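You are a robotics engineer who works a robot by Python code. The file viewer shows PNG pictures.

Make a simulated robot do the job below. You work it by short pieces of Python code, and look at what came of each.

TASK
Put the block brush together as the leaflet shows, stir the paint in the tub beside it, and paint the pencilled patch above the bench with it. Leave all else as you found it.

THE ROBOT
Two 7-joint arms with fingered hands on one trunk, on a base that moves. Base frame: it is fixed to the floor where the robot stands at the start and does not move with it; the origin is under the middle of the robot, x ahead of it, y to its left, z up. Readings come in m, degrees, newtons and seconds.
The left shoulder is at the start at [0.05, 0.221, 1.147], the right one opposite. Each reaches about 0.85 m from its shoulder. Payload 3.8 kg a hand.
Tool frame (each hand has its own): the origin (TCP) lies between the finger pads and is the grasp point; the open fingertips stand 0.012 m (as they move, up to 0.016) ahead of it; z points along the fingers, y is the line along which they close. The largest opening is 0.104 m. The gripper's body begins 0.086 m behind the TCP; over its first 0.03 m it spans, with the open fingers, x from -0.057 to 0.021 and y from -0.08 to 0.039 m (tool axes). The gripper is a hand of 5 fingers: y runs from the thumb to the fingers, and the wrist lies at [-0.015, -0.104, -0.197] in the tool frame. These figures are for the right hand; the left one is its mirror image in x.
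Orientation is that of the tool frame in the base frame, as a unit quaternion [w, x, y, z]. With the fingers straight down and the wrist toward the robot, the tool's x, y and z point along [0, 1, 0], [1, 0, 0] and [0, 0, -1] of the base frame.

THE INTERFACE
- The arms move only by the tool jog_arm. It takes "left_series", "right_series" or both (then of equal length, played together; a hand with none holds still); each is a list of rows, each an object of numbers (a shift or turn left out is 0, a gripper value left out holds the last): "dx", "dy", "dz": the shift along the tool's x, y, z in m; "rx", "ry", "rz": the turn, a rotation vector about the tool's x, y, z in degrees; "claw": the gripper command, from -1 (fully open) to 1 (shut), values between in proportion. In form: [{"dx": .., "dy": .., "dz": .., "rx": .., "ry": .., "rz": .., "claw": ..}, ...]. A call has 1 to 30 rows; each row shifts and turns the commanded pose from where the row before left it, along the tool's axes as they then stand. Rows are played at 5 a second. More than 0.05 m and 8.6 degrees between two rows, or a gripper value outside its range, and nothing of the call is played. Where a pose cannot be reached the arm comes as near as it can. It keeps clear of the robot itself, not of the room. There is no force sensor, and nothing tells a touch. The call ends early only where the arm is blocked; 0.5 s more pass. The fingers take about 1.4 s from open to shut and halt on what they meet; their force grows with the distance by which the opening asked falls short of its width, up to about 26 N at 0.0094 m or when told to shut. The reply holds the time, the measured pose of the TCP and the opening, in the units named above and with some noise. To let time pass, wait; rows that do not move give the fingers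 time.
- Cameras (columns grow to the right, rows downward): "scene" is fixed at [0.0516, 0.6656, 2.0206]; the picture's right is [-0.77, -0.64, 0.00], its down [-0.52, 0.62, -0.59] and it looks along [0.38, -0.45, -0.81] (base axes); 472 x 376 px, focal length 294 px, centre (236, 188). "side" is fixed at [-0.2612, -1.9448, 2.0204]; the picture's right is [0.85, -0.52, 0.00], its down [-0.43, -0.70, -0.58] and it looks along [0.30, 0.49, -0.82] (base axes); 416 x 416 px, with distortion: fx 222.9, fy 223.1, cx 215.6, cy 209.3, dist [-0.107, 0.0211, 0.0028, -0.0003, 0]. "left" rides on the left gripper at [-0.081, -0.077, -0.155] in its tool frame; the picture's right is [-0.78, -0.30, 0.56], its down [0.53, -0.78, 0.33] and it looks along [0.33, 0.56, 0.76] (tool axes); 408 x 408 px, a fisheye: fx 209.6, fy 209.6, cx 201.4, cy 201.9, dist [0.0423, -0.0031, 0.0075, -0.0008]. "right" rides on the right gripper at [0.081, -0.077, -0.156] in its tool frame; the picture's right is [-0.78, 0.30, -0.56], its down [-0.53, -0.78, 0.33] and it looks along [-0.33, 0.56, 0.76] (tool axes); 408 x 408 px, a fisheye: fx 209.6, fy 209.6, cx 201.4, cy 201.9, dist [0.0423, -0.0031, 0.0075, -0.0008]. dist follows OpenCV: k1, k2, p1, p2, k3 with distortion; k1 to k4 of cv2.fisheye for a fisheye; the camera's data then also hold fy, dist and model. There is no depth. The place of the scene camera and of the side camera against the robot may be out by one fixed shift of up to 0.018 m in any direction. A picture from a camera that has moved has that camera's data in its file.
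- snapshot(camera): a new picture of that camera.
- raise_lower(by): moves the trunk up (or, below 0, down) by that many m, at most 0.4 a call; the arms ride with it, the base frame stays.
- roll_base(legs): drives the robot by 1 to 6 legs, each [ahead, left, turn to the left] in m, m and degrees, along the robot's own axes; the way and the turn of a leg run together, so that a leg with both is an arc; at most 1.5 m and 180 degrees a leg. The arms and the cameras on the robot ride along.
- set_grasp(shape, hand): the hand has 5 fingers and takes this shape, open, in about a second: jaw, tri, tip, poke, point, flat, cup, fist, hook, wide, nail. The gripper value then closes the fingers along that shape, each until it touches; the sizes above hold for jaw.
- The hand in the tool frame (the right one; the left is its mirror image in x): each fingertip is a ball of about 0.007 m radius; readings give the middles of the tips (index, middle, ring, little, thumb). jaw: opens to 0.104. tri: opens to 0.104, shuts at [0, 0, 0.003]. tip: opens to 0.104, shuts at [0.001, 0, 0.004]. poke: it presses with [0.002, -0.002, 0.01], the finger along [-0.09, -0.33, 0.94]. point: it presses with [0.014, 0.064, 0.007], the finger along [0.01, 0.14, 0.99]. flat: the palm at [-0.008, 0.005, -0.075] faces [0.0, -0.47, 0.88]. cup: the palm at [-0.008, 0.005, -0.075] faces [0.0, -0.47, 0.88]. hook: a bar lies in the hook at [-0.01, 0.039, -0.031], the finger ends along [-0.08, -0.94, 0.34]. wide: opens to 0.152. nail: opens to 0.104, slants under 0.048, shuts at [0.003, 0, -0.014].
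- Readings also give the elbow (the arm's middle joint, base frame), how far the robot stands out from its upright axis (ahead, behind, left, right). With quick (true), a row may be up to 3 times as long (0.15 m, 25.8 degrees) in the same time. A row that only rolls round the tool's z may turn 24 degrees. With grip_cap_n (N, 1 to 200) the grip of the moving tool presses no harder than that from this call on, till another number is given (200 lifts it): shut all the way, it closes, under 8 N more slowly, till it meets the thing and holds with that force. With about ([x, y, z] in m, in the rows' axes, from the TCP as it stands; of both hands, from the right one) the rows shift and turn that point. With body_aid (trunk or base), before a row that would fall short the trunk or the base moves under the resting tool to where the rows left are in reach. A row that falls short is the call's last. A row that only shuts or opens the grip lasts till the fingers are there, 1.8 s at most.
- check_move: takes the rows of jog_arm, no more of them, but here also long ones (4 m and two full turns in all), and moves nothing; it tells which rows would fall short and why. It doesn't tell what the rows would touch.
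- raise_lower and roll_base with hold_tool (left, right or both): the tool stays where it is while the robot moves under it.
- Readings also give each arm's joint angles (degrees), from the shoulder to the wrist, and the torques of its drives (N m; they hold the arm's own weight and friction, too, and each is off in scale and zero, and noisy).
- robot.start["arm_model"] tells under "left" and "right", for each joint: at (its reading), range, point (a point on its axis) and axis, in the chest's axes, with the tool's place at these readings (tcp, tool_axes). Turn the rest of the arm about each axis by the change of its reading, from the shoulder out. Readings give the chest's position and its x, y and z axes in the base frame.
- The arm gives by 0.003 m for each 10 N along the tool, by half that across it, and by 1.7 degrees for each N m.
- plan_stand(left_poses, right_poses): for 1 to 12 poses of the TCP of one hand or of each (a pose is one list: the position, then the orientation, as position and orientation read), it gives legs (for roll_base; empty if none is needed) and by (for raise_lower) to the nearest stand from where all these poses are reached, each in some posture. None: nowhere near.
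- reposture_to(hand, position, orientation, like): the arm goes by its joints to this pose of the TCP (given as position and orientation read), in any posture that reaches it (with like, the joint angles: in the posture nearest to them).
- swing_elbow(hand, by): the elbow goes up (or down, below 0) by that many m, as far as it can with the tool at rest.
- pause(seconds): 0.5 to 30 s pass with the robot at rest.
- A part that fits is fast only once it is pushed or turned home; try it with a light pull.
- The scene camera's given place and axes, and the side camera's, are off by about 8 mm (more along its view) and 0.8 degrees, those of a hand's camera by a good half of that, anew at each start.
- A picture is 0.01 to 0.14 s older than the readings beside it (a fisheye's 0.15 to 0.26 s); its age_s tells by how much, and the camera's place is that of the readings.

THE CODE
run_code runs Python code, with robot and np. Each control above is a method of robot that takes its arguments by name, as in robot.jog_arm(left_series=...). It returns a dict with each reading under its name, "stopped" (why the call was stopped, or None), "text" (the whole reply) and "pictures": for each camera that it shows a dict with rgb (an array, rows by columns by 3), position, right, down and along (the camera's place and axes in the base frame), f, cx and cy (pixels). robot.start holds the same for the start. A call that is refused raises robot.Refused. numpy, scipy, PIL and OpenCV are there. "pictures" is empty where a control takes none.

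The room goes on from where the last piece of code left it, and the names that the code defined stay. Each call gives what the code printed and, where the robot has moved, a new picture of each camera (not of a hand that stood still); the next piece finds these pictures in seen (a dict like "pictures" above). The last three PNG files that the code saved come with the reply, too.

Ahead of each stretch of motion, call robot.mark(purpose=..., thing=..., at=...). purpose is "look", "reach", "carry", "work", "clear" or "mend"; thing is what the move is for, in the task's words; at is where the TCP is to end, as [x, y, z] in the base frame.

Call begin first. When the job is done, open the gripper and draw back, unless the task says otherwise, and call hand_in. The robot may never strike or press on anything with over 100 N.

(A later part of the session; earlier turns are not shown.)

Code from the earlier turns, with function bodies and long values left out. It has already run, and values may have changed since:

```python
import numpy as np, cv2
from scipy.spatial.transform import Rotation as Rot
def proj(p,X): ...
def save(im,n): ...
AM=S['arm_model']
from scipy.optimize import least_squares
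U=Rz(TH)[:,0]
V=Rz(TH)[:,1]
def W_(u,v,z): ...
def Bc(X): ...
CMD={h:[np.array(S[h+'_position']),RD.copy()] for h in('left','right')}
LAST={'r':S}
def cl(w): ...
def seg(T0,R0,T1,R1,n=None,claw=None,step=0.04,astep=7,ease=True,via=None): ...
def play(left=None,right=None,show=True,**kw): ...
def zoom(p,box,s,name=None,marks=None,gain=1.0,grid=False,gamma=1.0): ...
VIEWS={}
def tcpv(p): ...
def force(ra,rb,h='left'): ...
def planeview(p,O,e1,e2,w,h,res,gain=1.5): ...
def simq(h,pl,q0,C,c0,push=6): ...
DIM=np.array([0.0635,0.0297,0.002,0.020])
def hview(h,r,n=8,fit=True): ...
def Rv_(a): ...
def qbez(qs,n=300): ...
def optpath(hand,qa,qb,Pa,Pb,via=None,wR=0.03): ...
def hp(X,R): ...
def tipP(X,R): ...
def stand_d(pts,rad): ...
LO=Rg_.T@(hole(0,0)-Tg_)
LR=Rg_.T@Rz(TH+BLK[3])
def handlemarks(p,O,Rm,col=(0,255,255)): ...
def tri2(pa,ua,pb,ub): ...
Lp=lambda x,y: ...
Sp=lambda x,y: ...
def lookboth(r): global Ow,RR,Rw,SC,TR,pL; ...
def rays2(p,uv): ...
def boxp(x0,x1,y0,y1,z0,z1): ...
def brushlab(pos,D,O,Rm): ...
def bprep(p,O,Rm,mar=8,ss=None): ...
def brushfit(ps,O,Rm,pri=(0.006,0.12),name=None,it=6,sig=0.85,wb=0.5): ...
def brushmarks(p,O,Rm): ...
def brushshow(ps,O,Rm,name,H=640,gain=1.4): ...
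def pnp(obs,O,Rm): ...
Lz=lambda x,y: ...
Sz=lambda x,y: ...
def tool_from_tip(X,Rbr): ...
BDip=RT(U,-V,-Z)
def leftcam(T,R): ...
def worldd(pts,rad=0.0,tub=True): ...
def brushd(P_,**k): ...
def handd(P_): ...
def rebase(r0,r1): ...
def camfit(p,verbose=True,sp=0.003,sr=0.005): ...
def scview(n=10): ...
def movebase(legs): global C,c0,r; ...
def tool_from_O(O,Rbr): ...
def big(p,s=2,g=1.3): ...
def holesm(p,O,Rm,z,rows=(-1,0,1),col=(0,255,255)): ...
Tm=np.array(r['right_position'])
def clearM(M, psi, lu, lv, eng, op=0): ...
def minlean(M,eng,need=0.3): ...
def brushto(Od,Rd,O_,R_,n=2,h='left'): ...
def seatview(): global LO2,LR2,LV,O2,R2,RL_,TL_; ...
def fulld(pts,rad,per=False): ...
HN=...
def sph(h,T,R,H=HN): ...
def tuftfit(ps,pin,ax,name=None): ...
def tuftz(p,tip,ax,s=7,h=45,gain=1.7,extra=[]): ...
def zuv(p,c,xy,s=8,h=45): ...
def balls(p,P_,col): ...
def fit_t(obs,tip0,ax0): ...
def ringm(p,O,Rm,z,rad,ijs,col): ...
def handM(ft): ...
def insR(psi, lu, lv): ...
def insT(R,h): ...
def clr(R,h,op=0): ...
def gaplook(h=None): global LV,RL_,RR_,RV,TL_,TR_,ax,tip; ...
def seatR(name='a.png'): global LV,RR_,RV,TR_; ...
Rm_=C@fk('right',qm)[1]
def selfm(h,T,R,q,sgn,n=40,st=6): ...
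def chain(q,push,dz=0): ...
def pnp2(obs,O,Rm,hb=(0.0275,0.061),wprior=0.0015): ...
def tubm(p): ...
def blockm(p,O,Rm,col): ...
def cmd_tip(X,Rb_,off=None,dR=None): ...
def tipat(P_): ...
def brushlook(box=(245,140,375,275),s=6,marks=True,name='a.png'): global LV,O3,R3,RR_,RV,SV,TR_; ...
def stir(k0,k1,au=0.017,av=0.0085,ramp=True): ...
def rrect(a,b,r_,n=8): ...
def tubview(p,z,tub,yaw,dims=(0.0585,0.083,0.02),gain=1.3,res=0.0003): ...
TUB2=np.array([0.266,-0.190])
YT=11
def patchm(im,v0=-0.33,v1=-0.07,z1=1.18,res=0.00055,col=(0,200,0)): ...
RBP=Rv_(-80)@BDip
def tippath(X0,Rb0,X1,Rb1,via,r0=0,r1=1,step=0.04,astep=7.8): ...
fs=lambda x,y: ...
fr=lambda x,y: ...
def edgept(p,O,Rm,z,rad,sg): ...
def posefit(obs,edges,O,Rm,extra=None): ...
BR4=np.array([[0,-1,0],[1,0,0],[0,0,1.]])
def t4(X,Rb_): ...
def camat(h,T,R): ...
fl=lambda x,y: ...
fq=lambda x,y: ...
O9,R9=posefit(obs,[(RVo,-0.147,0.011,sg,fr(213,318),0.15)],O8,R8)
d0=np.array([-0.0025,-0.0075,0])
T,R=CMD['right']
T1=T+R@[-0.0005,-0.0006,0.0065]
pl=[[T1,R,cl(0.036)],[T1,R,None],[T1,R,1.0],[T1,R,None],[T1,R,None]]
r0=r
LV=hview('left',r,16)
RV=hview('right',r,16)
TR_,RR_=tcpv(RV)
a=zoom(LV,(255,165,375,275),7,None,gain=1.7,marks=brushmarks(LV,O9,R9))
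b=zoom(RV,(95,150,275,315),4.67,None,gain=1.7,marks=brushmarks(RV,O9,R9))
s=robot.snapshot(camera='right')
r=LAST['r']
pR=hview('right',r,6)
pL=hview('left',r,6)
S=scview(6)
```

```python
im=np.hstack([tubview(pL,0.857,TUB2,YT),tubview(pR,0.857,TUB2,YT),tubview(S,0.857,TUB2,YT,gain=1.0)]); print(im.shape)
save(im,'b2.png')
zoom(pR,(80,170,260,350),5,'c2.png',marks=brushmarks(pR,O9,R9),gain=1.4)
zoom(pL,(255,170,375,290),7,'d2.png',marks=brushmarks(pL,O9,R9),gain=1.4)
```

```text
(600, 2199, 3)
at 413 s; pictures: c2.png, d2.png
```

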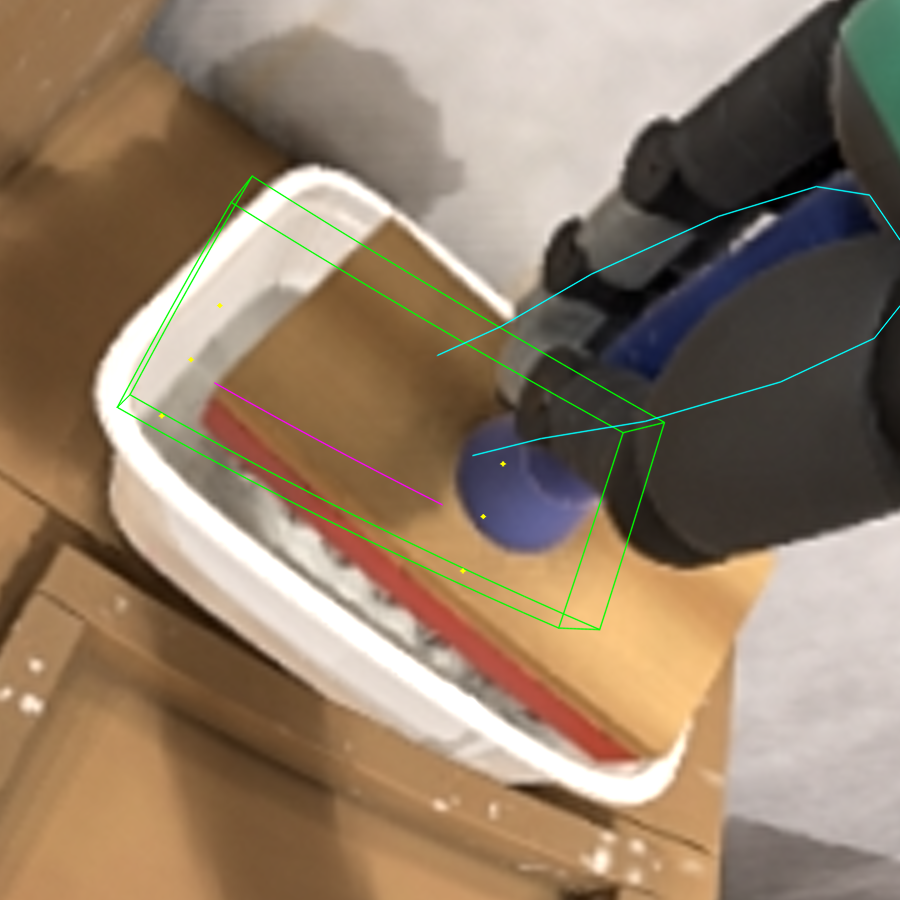

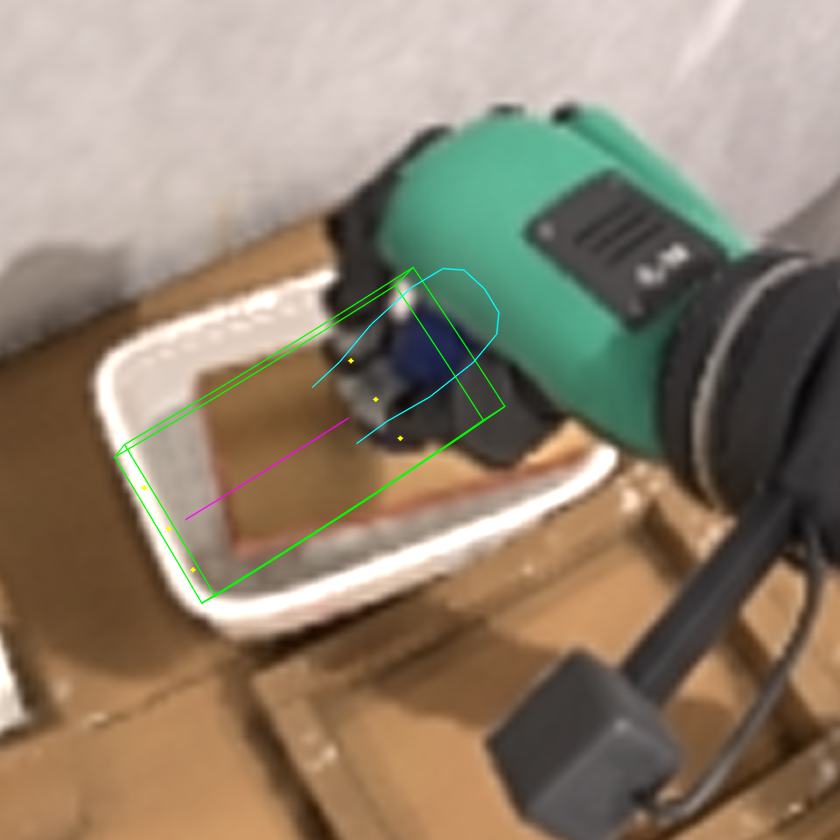

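```python
def un(box,s,x,y): return np.array([box[0]+(x+0.5)/s-0.5,box[1]+(y+0.5)/s-0.5])
bR=(80,170,260,350); bL=(255,170,375,290)
print(np.round([[c@U,c@V,c[2]] for c in R9.T],2))
def cor(p,O,Rm):
    return {(sx,sy):np.round(proj(p,O+Rm@np.array([sx*0.0292,sy*0.0632,-0.024]))) for sx in(-1,1) for sy in(-1,1)}
print(cor(pR,O9,R9)); print(cor(pL,O9,R9))
im=np.hstack([tubview(pL,0.857,(0.270,-0.188),-1.3),tubview(pR,0.857,(0.270,-0.188),-1.3)]); save(im,'b2.png')
zoom(pR,bR,5,'c2.png',gain=1.4)
```

```text
[[ 0.92  0.1   0.38]
 [ 0.1  -0.99  0.  ]
 [ 0.38  0.04 -0.92]]
{(-1, -1): array([108., 246.]), (-1, 1): array([205., 295.]), (1, -1): array([133., 201.]), (1, 1): array([218., 253.])}
{(-1, -1): array([287., 254.]), (-1, 1): array([329., 226.]), (1, -1): array([273., 232.]), (1, 1): array([315., 206.])}
at 413 s; pictures: b2.png, c2.png
```

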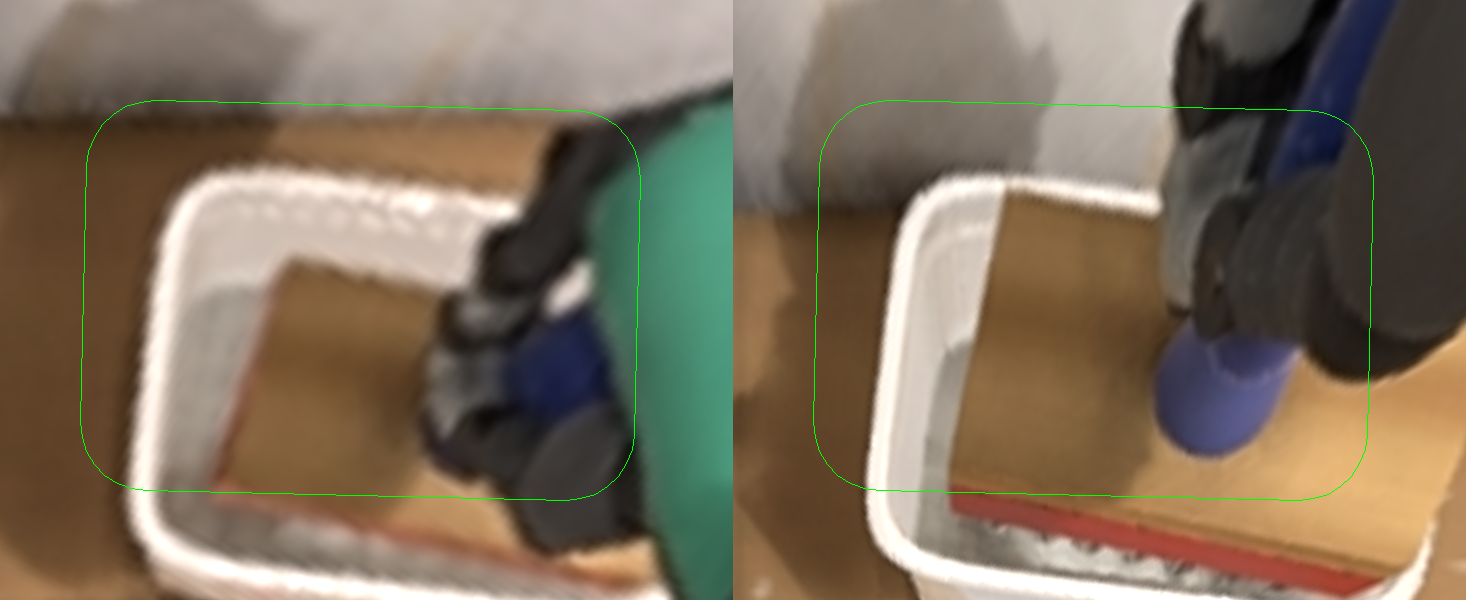

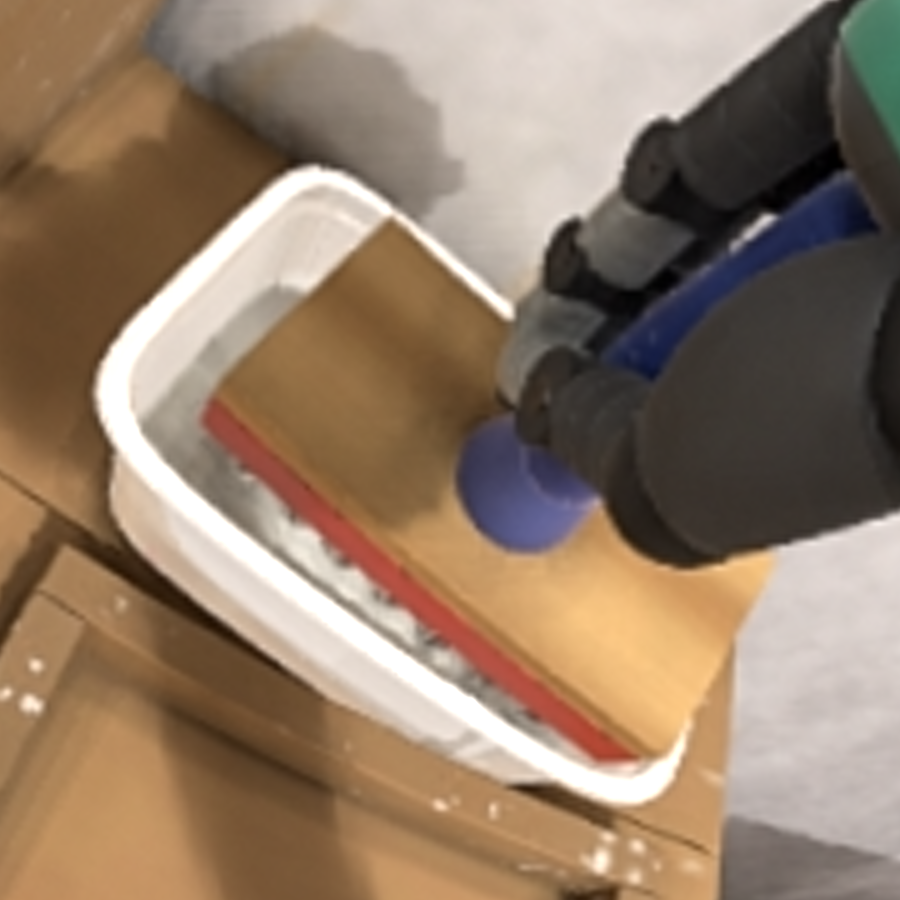

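```python
obs=[(pR,('c',1,-1),un(bR,5,391,215),1),(pR,('c',-1,-1),un(bR,5,219,386),1),(pR,('c',-1,1),un(bR,5,661,760),0.7),(pR,('c',1,1),un(bR,5,784,548),0.2),
     (pL,('c',1,-1),un(bL,7,203,374),1),(pL,('c',-1,-1),un(bL,7,243,541),1)]
O10,R10=posefit(obs,[],O9-0.02*V,R9)
print(Bc(O10),np.round([[c@U,c@V,c[2]] for c in R10.T],2))
Tm,Rm_=tcpv(pR); print('in tool',np.round(Rm_.T@(O10-Tm),4),np.round((Rm_.T@R10).T,2))
print(np.round(np.degrees(Rot.from_matrix((Rm_.T@R10)@BR4.T).as_rotvec()),1))
brushshow([pR,pL],O10,R10,'a.png')
def tubv2(p,z,tub,yaw,gain=1.3,res=0.0004,dims=(0.0585,0.083,0.02)):
    im=planeview(p,W_(0.37,-0.08,z),-V,-U,0.26,0.22,res,gain).copy()
    P_=rrect(*dims); c,s_=np.cos(np.radians(yaw)),np.sin(np.radians(yaw)); u=tub[0]+c*P_[:,0]-s_*P_[:,1]; v=tub[1]+s_*P_[:,0]+c*P_[:,1]
    cv2.polylines(im,[np.round(np.c_[(-0.08-v)/res,(0.37-u)/res]).astype(np.int32)],False,(0,255,0),1)
    return im
save(np.hstack([tubv2(p,0.857,(0.245,-0.204),-7,g) for p,g in((pL,1.3),(pR,1.3),(S,1.0))]),'b.png')
```

```text
res [ 0.3  0.1 -0.  -0.  -0.  -0.3 -0.1  0.4 -0.3  0.1  0.1  0.4]
[ 0.2274 -0.2145  0.8634] [[ 0.89 -0.2   0.4 ]
 [-0.25 -0.97  0.05]
 [ 0.38 -0.15 -0.92]]
Traceback (most recent call last):
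  File "code264", line 5, in <module>
    Tm,Rm_=tcpv(pR); print('in tool',np.round(Rm_.T@(O10-Tm),4),np.round((Rm_.T@R10).T,2))
           ~~~~^^^^
  File "code21", line 3, in tcpv
    tc=toolcam(p['name']); R=camR(p)@camR(tc).T; return p['position']-R@tc['position'],R
  File "code18", line 6, in toolcam
    p=dict(S['pictures'][h]); t,Rm=CAMN[h]; p['position']=t+Rm@m[:3]; M=Rm@Rot.from_rotvec(m[3:]).as_matrix(); p['right'],p['down'],p['along']=M.T; return p
           ~^^^^^^^^^^^^
KeyError: 'pictures'
at 413 s; pictures: none, as the robot has not moved
```

```python
pS=S; S=robot.start
Tm,Rm_=tcpv(pR); print(Bc(Tm),Bc(CMD['right'][0]),'in tool',np.round(Rm_.T@(O10-Tm),4),np.round((Rm_.T@R10).T,2))
print(np.round(np.degrees(Rot.from_matrix((Rm_.T@R10)@BR4.T).as_rotvec()),1))
brushshow([pR,pL],O10,R10,'a.png')
def tubv2(p,z,tub,yaw,gain=1.3,res=0.0004,dims=(0.0585,0.083,0.02)):
    im=planeview(p,W_(0.37,-0.08,z),-V,-U,0.26,0.22,res,gain).copy()
    P_=rrect(*dims); c,s_=np.cos(np.radians(yaw)),np.sin(np.radians(yaw)); u=tub[0]+c*P_[:,0]-s_*P_[:,1]; v=tub[1]+s_*P_[:,0]+c*P_[:,1]
    cv2.polylines(im,[np.round(np.c_[(-0.08-v)/res,(0.37-u)/res]).astype(np.int32)],False,(0,255,0),1)
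    return im
save(np.hstack([tubv2(p,0.857,(0.245,-0.204),-7,g) for p,g in((pL,1.3),(pR,1.3),(pS,1.0))]),'b.png')
```

```text
[ 0.2089 -0.1911  0.9352] [ 0.2062 -0.1939  0.9347] in tool [-0.0257 -0.0127  0.0722] [[-0.29  0.95 -0.04]
 [-0.94 -0.3  -0.19]
 [-0.19 -0.02  0.98]]
[ -0.6 -11.2  17.3]
at 413 s; pictures: a.png, b.png
```

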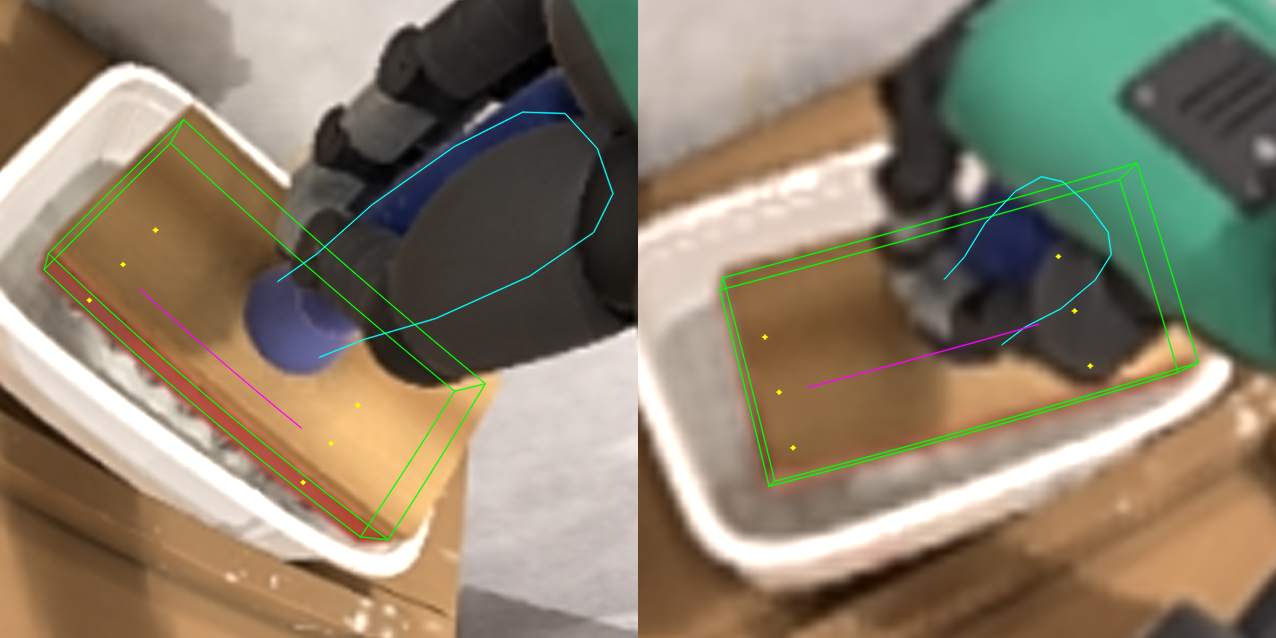

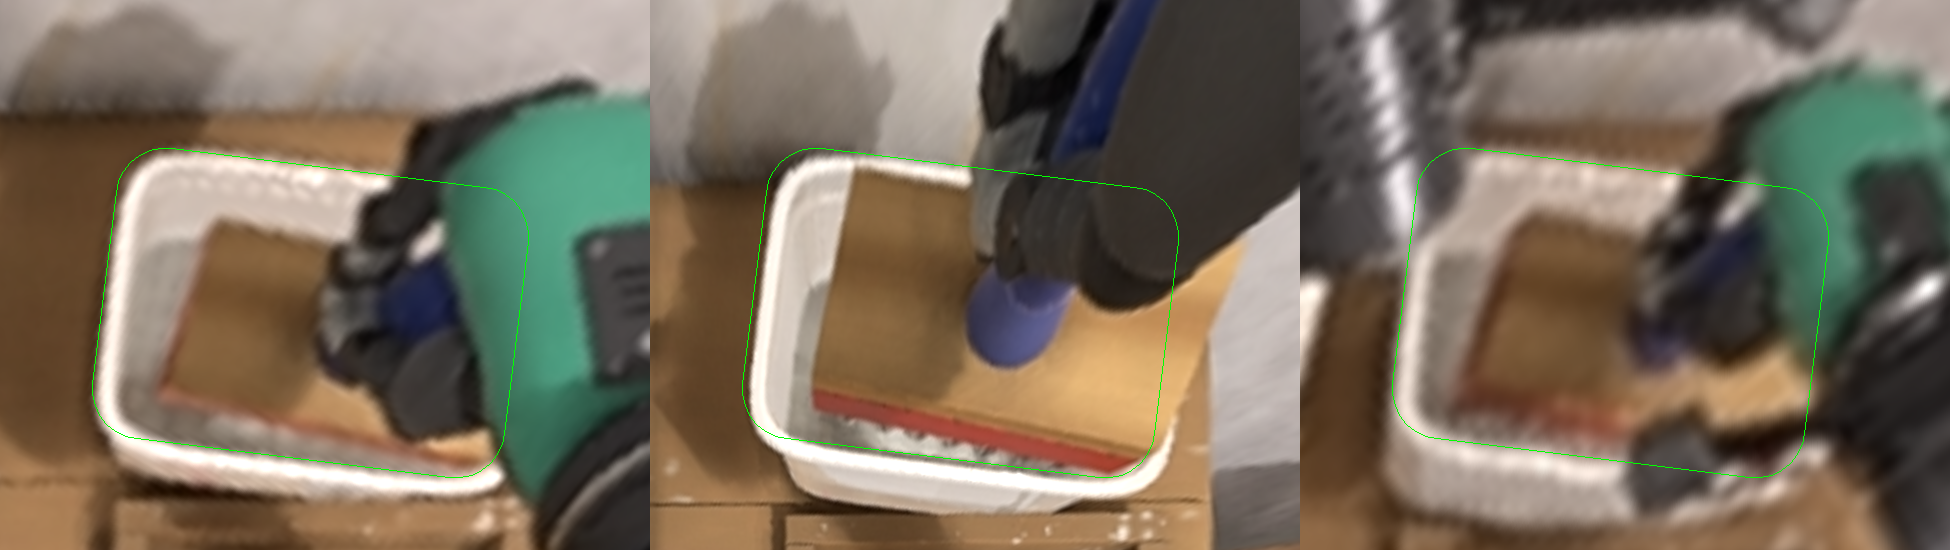

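```python
r=robot.pause(seconds=0.5); LAST['r']=r
print(r['right_gripper_width'],r['right_fingertips'],Bc(np.array(r['right_position'])),r['right_joint torques'])
print(LO,np.round(LR,2))
```

```text
0.0016 [[0.009, 0.0003, 0.0028], [-0.0084, 0.0057, 0.0045], [-0.0259, -0.0051, -0.0661], [-0.0365, -0.0042, -0.0706], [0.0064, -0.008, 0.0014]] [ 0.2094 -0.1916  0.9355] [12.92, 3.51, 5.57, 4.5, -0.44, -0.35, -0.4]
[ 0.0066 -0.0007  0.0064] [[-0.  1.  0.]
 [ 1.  0.  0.]
 [ 0.  0. -1.]]
at 413 s; pictures: scene, side
```

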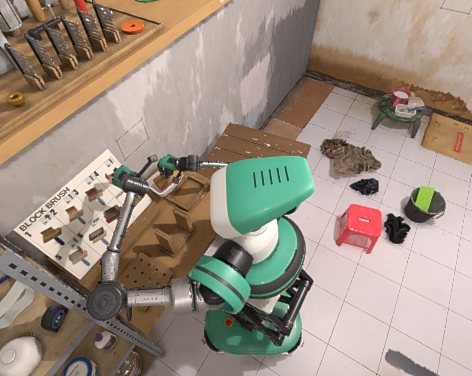

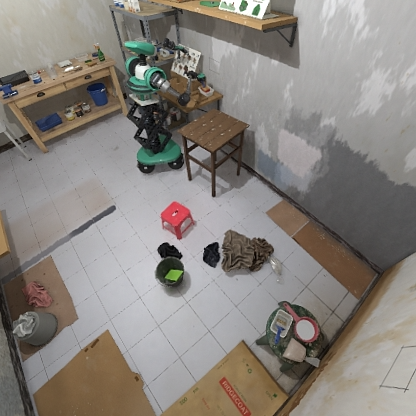

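```python
print(list(VIEWS.keys())); print(DIM); print(np.round(HN,3))
p=VIEWS['s0']; zoom(p,(0,130,240,330),5,'a.png',gain=1.1)
import glob,os
print([f for f in sorted(glob.glob('*.png'),key=os.path.getmtime)])
```

```text
['l0', 'r0', 'l1', 'r1', 'l2', 'r2', 's0', 'l3', 'r3', 'l4', 'l5', 'l6', 'l9', 'l11', 'rN', 'lN', 'rB', 'lB', 'rP', 'lW', 'lT', 'rT', 'lS', 'wallL0', 'wallR0']
[0.0635 0.0297 0.002  0.02  ]
[[-0.015 -0.104 -0.197  0.05 ]
 [-0.015 -0.071 -0.153  0.04 ]
 [-0.017 -0.03  -0.105  0.042]
 [-0.017  0.01  -0.075  0.04 ]
 [ 0.     0.03  -0.03   0.014]
 [ 0.    -0.03  -0.04   0.02 ]
 [ 0.081 -0.077 -0.156  0.028]
 [ 0.04  -0.075 -0.155  0.02 ]]
['c.png', 'd2.png', 'b2.png', 'c2.png', 'b.png', 'a.png']
at 413 s; pictures: a.png
```

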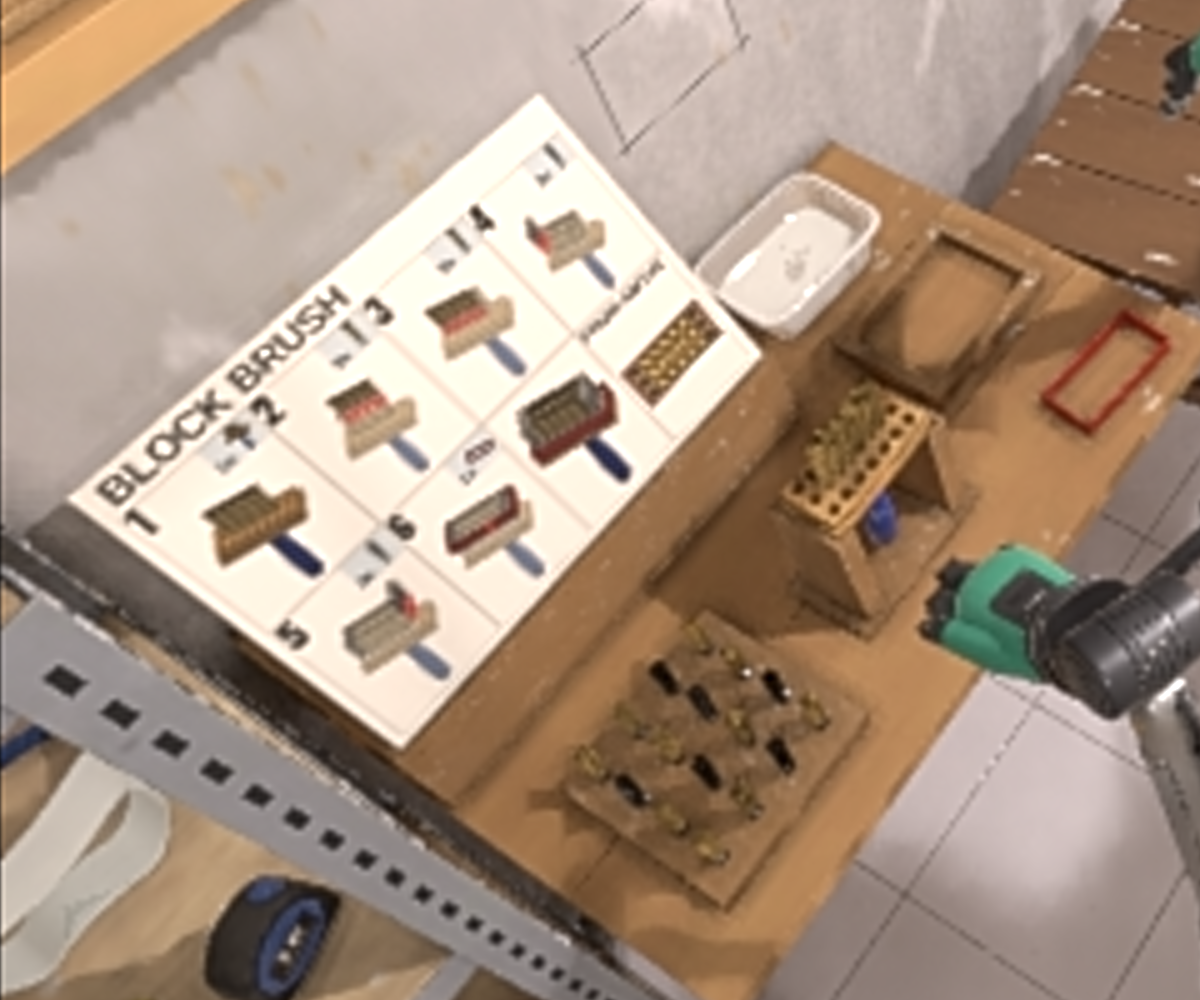

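```python
def gripC(phi=28,dt=0.008,e=0.015):
    f=np.radians(phi); bz=np.array([-np.sin(f),0,np.cos(f)]); bx=np.array([0,1.,0]); by=np.cross(bz,bx)
    return np.array([0,0,0.003])-dt*bz-e*by+0.024*bz,np.c_[bx,by,bz]
BO5,BR5=gripC()
def t5o(O,Rb_): R_=Rb_@BR5.T; return [O-R_@BO5,R_,None]
def t5(X,Rb_): return t5o(X-Rb_[:,2]*0.0595,Rb_)
print(BO5,np.round([[c@U,c@V,c[2]] for c in BDip.T],2),np.round([[c@U,c@V,c[2]] for c in RBP.T],2))
r=LAST['r']; C=np.array(r['chest axes']).T; c0=np.array(r['chest position']); q0=r['right_joint angles']
print(np.array(AM['right']['range']).T)
G=t5o(O10,R10); H_=t5o(O10-0.03*R10[:,2],R10)
T0,R0=CMD['right']
pl=seg(T0,R0,*H_[:2],n=5)+[G]
L1=t5(W_(0.255,-0.20,0.90),Rv_(-25)@BDip); pl+=seg(*G[:2],*L1[:2],n=4)
for pit in (75,):
    RB_=Rv_(-pit)@BDip
    P1=t5(W_(0.33,-0.182,1.035),RB_); pl+=seg(*L1[:2],*P1[:2],n=8)
    for v,z in((-0.182,1.035),(-0.165,1.02),(-0.165,1.12),(-0.245,1.12),(-0.245,1.02)): pl.append(t5(W_(0.366,v,z),RB_))
for P_,(q,e,m) in zip(pl,simq('right',pl,q0,C,c0)): print(np.round(Bc(P_[0]),3),np.round(q),round(e,4),round(m),worldd(*sph('right',P_[0],P_[1]),tub=False))
```

```text
[0.0057 0.     0.0242] [[ 1. -0.  0.]
 [ 0. -1. -0.]
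 [ 0.  0. -1.]] [[ 0.17 -0.    0.98]
 [ 0.   -1.   -0.  ]
 [ 0.98  0.   -0.17]]
[[ -66.  -23. -147.    2. -164. -115. -172.]
 [ 170.  147.  147.  144.  164.  115.  172.]]
[ 0.206 -0.199  0.931] [ 41.  42. -35. 114.  19. -63.  45.] 0.0 30 (0.095, 'stand')
[ 0.206 -0.205  0.925] [ 37.  43. -32. 114.  18. -60.  49.] 0.0 30 (0.1, 'stand')
[ 0.206 -0.212  0.919] [ 33.  43. -30. 114.  18. -56.  53.] 0.0 30 (0.101, 'frame')
[ 0.205 -0.219  0.913] [ 30.  43. -27. 114.  17. -53.  57.] 0.0 30 (0.094, 'frame')
[ 0.205 -0.223  0.909] [ 27.  43. -25. 114.  17. -50.  60.] 0.0 30 (0.089, 'frame')
[ 0.216 -0.228  0.881] [ 27.  42. -26. 109.  15. -46.  59.] 0.0 35 (0.062, 'frame')
[ 0.218 -0.225  0.9  ] [ 29.  44. -26. 109.  21. -45.  56.] 0.0 35 (0.08, 'frame')
[ 0.219 -0.222  0.926] [ 33.  47. -27. 109.  30. -43.  52.] 0.0 35 (0.106, 'frame')
[ 0.221 -0.219  0.952] [ 37.  50. -28. 109.  40. -42.  46.] 0.0 35 (0.131, 'frame')
[ 0.222 -0.216  0.971] [ 40.  51. -29. 108.  47. -41.  42.] 0.0 36 (0.149, 'frame')
[ 0.225 -0.215  0.979] [ 38.  51. -28. 109.  43. -37.  43.] 0.0 35 (0.153, 'frame')
[ 0.229 -0.213  0.989] [ 35.  50. -26. 110.  38. -32.  43.] 0.0 34 (0.151, 'leaf')
[ 0.233 -0.21   1.   ] [ 32.  48. -24. 110.  31. -26.  44.] 0.0 34 (0.149, 'leaf')
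[ 0.238 -0.207  1.013] [ 29.  45. -22. 109.  25. -20.  43.] 0.0 35 (0.146, 'leaf')
[ 0.243 -0.205  1.026] [ 28.  41. -20. 108.  19. -13.  41.] 0.0 36 (0.144, 'leaf')
[ 0.248 -0.202  1.037] [ 27.  37. -18. 106.  15.  -6.  39.] 0.0 38 (0.137, 'stand')
[ 0.252 -0.2    1.047] [ 27.  34. -17. 103.  12.   1.  37.] 0.0 41 (0.13, 'stand')
[ 0.255 -0.198  1.055] [ 27.  32. -17. 101.  10.   6.  35.] 0.0 43 (0.125, 'stand')
[ 0.291 -0.198  1.055] [ 35.  31. -21.  92.  10.   8.  36.] 0.0 52 (0.127, 'frame')
[ 0.291 -0.181  1.04 ] [ 34.  27. -21.  91.   9.   9.  34.] 0.0 50 (0.112, 'frame')
[ 0.291 -0.181  1.14 ] [ 43.  32. -23.  98.  12.  -4.  38.] 0.0 46 (0.121, 'leaf')
[ 0.291 -0.261  1.14 ] [ 43.  46. -24.  94.  19.   5.  44.] 0.0 50 (0.201, 'leaf')
[ 0.291 -0.261  1.04 ] [ 34.  39. -22.  87.  15.  16.  39.] 0.0 57 (0.119, 'frame')
at 413 s; pictures: none, as the robot has not moved
```

```python
robot.mark(purpose='mend',thing='block brush',at=[float(x) for x in H_[0]])
r=robot.set_grasp(shape='jaw',hand='right'); LAST['r']=r
print(r['right_gripper_width'],r['right_fingertips'])
pR=hview('right',r,5); pL=hview('left',r,5)
zoom(pR,bR,5,'c2.png',marks=brushmarks(pR,O10,R10),gain=1.4)
zoom(pL,bL,7,'d2.png',marks=brushmarks(pL,O10,R10),gain=1.4)
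```

```text
0.0984 [[0.0077, 0.0558, 0.0034], [-0.0097, 0.0552, 0.0052], [-0.0275, 0.051, 0.0025], [-0.0432, 0.0431, -0.0131], [-0.0003, -0.0552, 0.0033]]
right feats 12 med 0.29 shift [-0.7  1.1 -0.4] [ 0.01  0.01 -0.03]
left feats 23 med 0.14 shift [-1.8  1.8 -1.6] [-0.01 -0.02 -0.13]
at 414 s; pictures: scene, right, side, c2.png, d2.png
```

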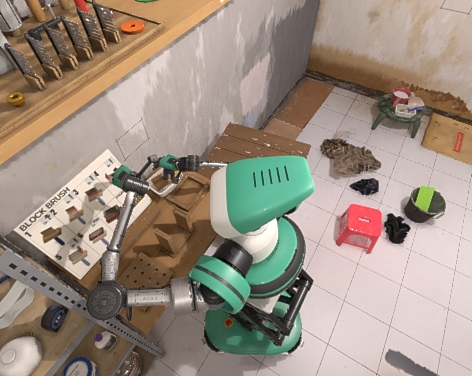

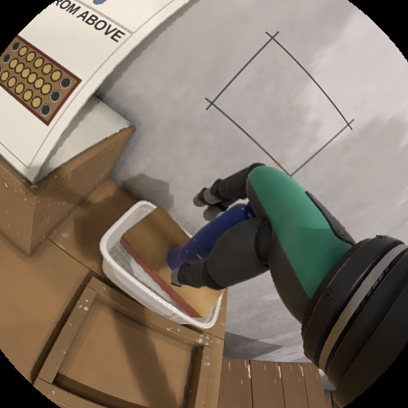

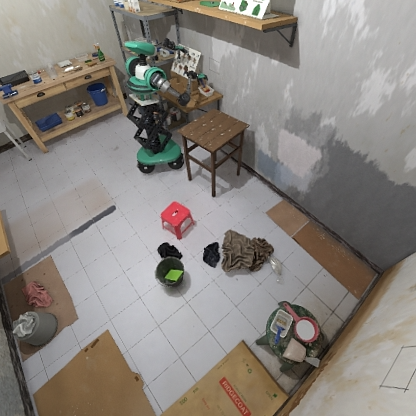

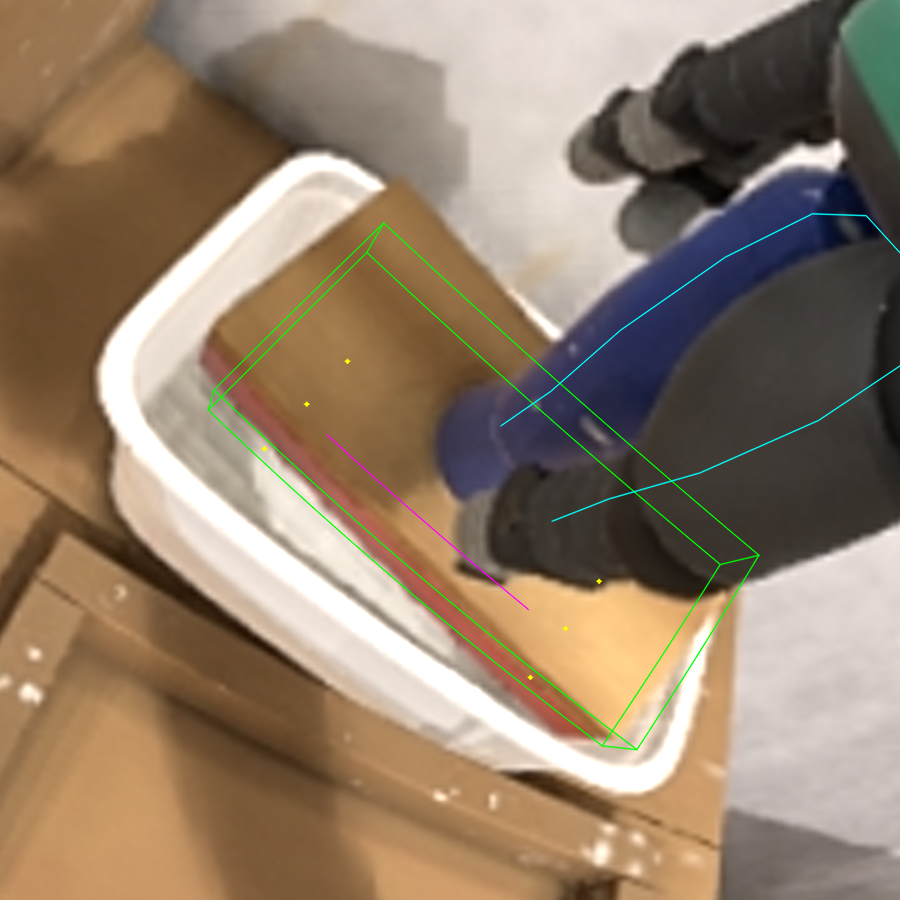

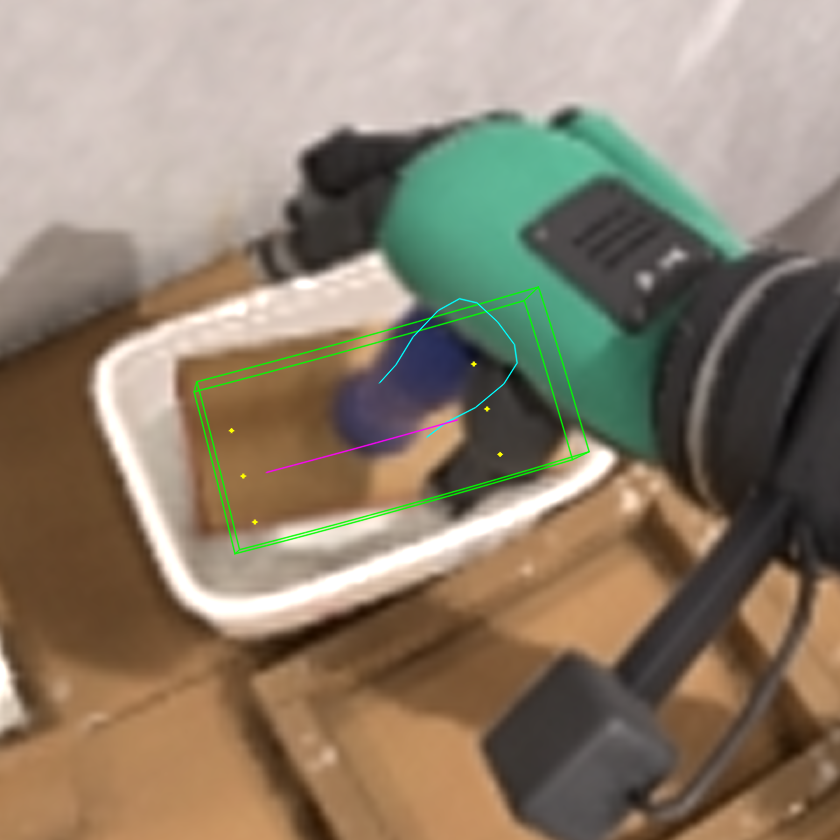

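```python
pR=hview('right',r,6); pL=hview('left',r,6)
zoom(pR,bR,5,'c2.png',gain=1.5)
zoom(pL,bL,7,'d2.png',gain=1.5)
```

```text
right feats 12 med 0.29 shift [-0.7  1.1 -0.4] [ 0.01  0.   -0.03]
left feats 23 med 0.14 shift [-1.8  1.7 -1.6] [-0.01 -0.02 -0.12]
at 414 s; pictures: c2.png, d2.png
```

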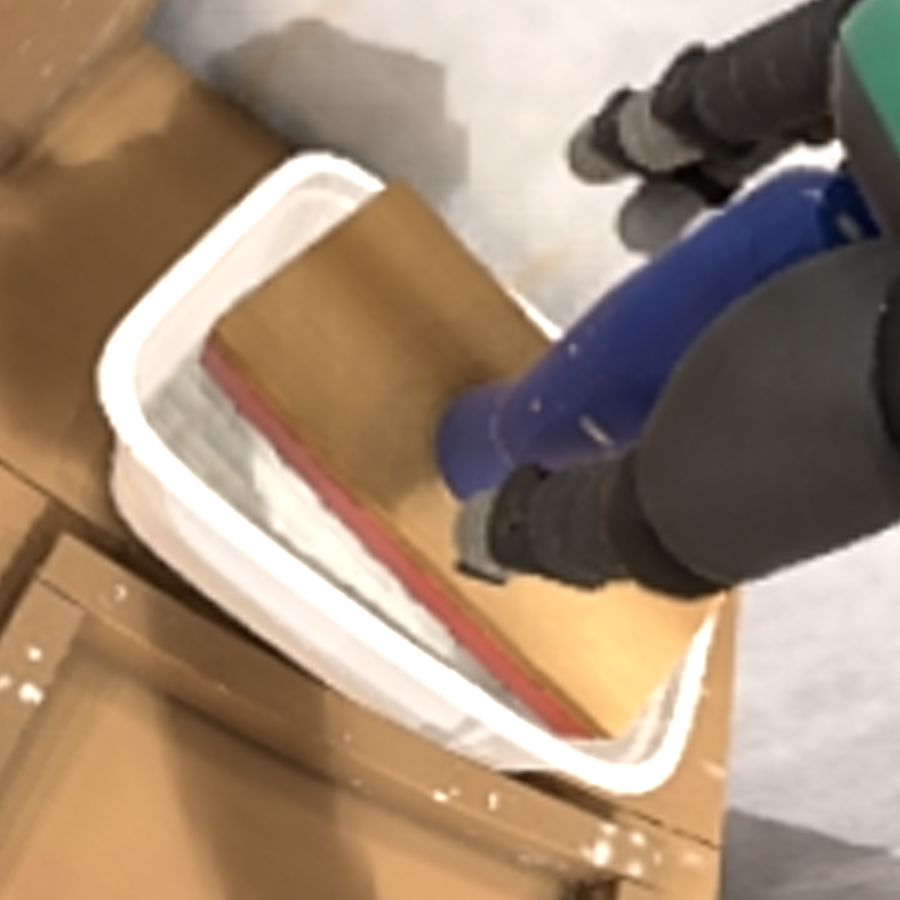

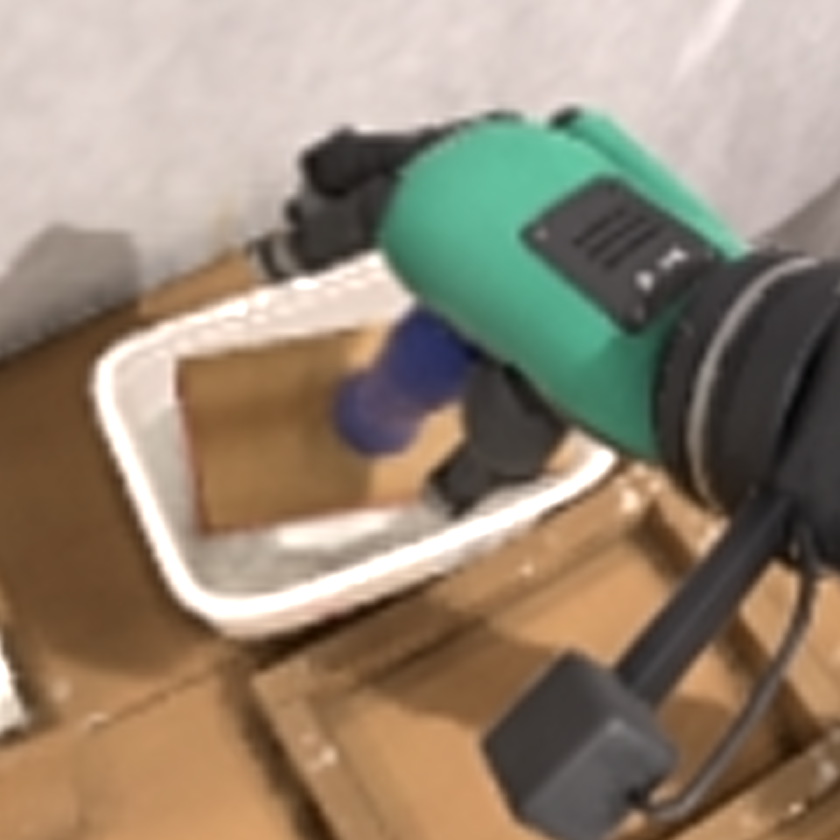

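```python
obs=[(pR,('c',1,-1),un(bR,5,397,176),1),(pR,('c',-1,-1),un(bR,5,214,328),1),(pR,('c',-1,1),un(bR,5,619,740),0.8),
     (pL,('c',1,-1),un(bL,7,182,358),1),(pL,('c',-1,-1),un(bL,7,209,527),1)]
O11,R11=posefit(obs,[],O10,R10)
print(Bc(O11),np.round([[c@U,c@V,c[2]] for c in R11.T],2))
Tm,Rm_=tcpv(pR); print(Bc(Tm),Bc(CMD['right'][0]),'in tool',np.round(Rm_.T@(O11-Tm),4),np.round((Rm_.T@R11).T,2))
brushshow([pR,pL],O11,R11,'a.png')
TUB3=(0.2405,-0.2055); YT3=-7
save(np.hstack([tubv2(p,0.857,TUB3,YT3,g,res=0.0003) for p,g in((pL,1.3),(pR,1.3))]),'b.png')
def tubloc(X,tub=None,yaw=None):
    tub=TUB3 if tub is None else tub; yaw=YT3 if yaw is None else yaw
    b=Bc(X); c,s_=np.cos(np.radians(yaw)),np.sin(np.radians(yaw)); du,dv=b[...,0]-tub[0],b[...,1]-tub[1]
    return np.stack([c*du+s_*dv,-s_*du+c*dv,b[...,2]],-1)
G=t5o(O11,R11)
for w in(0.0584,0.07,0.08):
    tips=np.array([[0.006,w/2+.007,0.004],[-0.011,w/2+.007,0.004],[-0.027,w/2+.008,0],[-0.042,w/2+.007,-0.015],[0,-w/2-.007,0.003]])
    print(w,np.round(tubloc(G[0]+tips@G[1].T),4).tolist())
```

```text
res [ 0.6  0.2 -0.3 -0.1  0.  -0.3 -0.   0.1 -0.1  0.5]
[ 0.2323 -0.2099  0.863 ] [[ 0.84 -0.28  0.46]
 [-0.35 -0.94  0.06]
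 [ 0.41 -0.21 -0.89]]
[ 0.2084 -0.1921  0.9328] [ 0.2062 -0.1939  0.9347] in tool [-0.0203 -0.0057  0.0729] [[-0.36  0.92 -0.12]
 [-0.9  -0.38 -0.23]
 [-0.26  0.03  0.97]]
0.0584 [[0.014, -0.0177, 0.8961], [0.014, -0.0336, 0.89], [0.013, -0.05, 0.888], [0.0047, -0.0685, 0.8943], [-0.0495, -0.0109, 0.8615]]
0.07 [[0.0191, -0.0188, 0.8988], [0.0191, -0.0346, 0.8927], [0.018, -0.051, 0.8906], [0.0098, -0.0695, 0.897], [-0.0546, -0.0099, 0.8589]]
0.08 [[0.0234, -0.0196, 0.9011], [0.0234, -0.0355, 0.895], [0.0224, -0.0519, 0.8929], [0.0141, -0.0704, 0.8993], [-0.0589, -0.009, 0.8566]]
at 414 s; pictures: a.png, b.png
```

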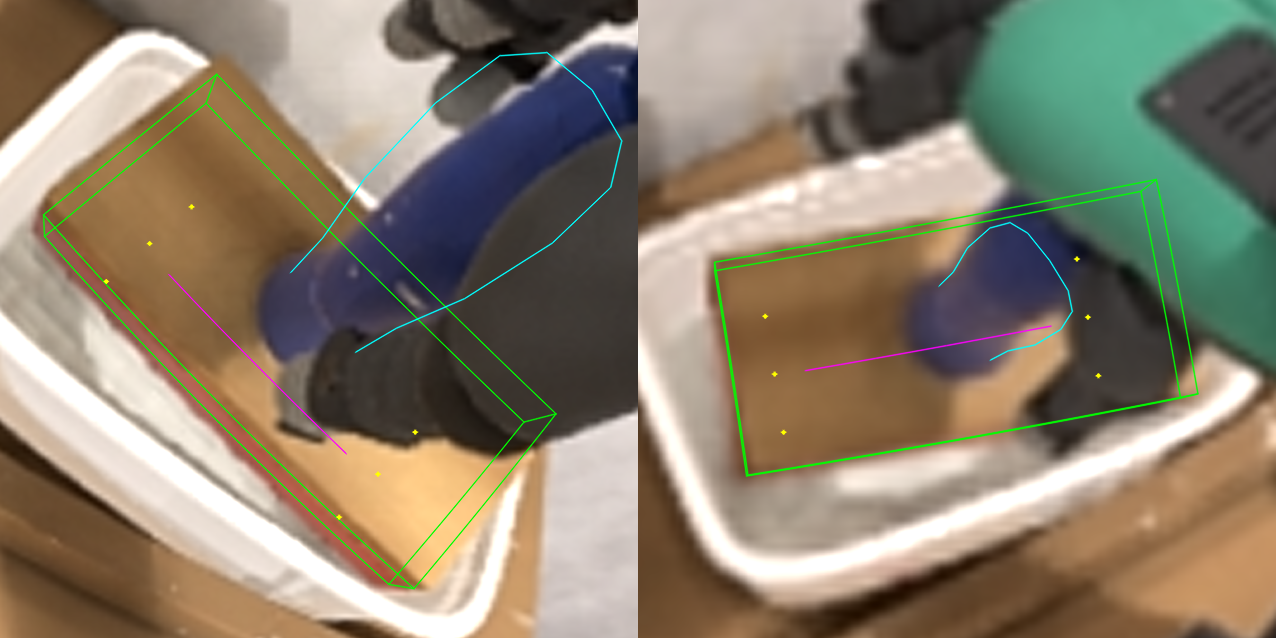

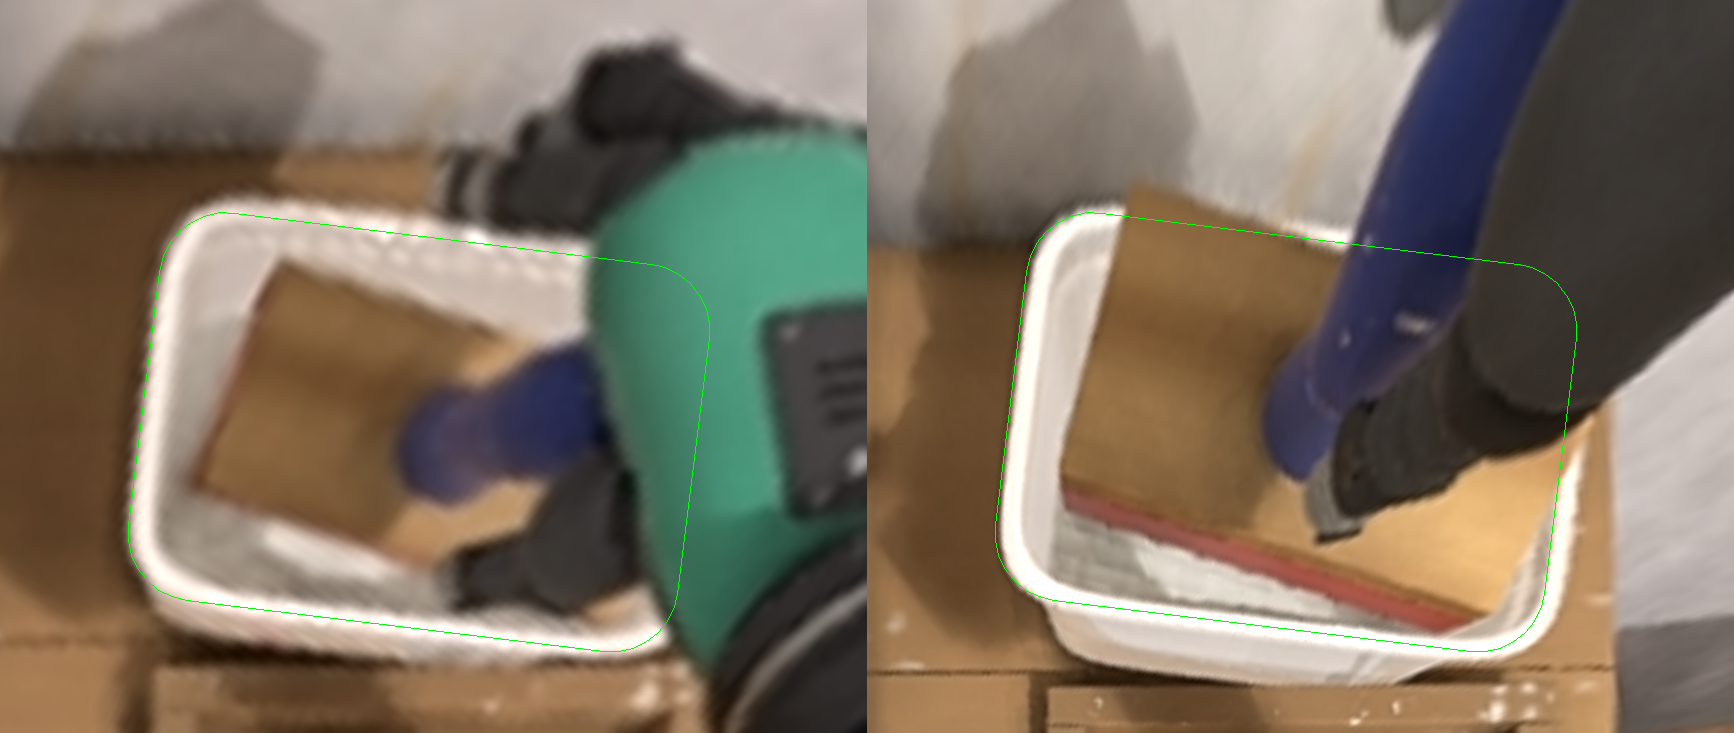

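```python
def posefit2(obs,axes,O,Rm):
    zs=np.linspace(-0.02,-0.16,40)
    def f(x):
        R_=Rot.from_rotvec(x[3:6]).as_matrix()@Rm; O_=O+x[:3]; out=[]
        for p,X,uv,w in obs:
            X=np.array([X[1]*0.0292,X[2]*0.0632,-0.024]) if isinstance(X[0],str) else np.array(X); out.append((proj(p,O_+R_@X)-uv)*w)
        for p,uv,w in axes:
            L=proj(p,O_+np.outer(zs,R_[:,2])); k=min(np.argmin(np.linalg.norm(L-uv,axis=1)),38); t=L[k+1]-L[k]; t/=np.linalg.norm(t); d=uv-L[k]
            out.append([w*(t[0]*d[1]-t[1]*d[0])])
        return np.concatenate(out+[x[:3]/0.02,x[3:6]/0.3])
    s=least_squares(f,np.zeros(6),x_scale=[1e-3]*3+[0.02]*3); print('res',np.round(s.fun[:-6],1)); return O+s.x[:3],Rot.from_rotvec(s.x[3:6]).as_matrix()@Rm
obs2=obs+[(pR,(0,0,-0.024),un(bR,5,492,450),0.5),(pL,(0,0,-0.024),un(bL,7,372,417),0.7)]
axes=[(pR,un(bR,5,530,430),0.5),(pR,un(bR,5,640,360),0.3),(pL,un(bL,7,445,345),1)]
O11,R11=posefit2(obs2,axes,O11,R11)
print(Bc(O11),np.round([[c@U,c@V,c[2]] for c in R11.T],2))
print('in tool',np.round(Rm_.T@(O11-Tm),4),np.round((Rm_.T@R11).T,2))
print('tips',np.round(tubloc(O11+np.array([[0,-0.04,0.0595],[0,0.04,0.0595],[-0.018,-0.05,0.051],[-0.018,0.05,0.051]])@R11.T),4))
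zoom(pR,bR,5,'c2.png',marks=brushmarks(pR,O11,R11),gain=1.4)
zoom(pL,bL,7,'d2.png',marks=brushmarks(pL,O11,R11),gain=1.4)
pS=scview(8); brushshow([pS],O11,R11,'a.png')
```

```text
res [ 0.3  0.5 -0.4 -0.4 -0.3 -0.5 -0.1  0.3  0.1  0.5  0.8  0.1  0.7 -0.5 -0.   0.2 -0.1]
[ 0.2321 -0.209   0.8613] [[ 0.87 -0.29  0.41]
 [-0.33 -0.94  0.03]
 [ 0.38 -0.16 -0.91]]
in tool [-0.0194 -0.0065  0.0745] [[-0.37  0.93 -0.07]
 [-0.91 -0.38 -0.19]
 [-0.2  -0.01  0.98]]
tips [[ 0.0241  0.0276  0.8057]
 [ 0.0072 -0.0506  0.8085]
 [ 0.0067  0.0416  0.8057]
 [-0.0143 -0.0561  0.8091]]
at 414 s; pictures: c2.png, d2.png, a.png
```

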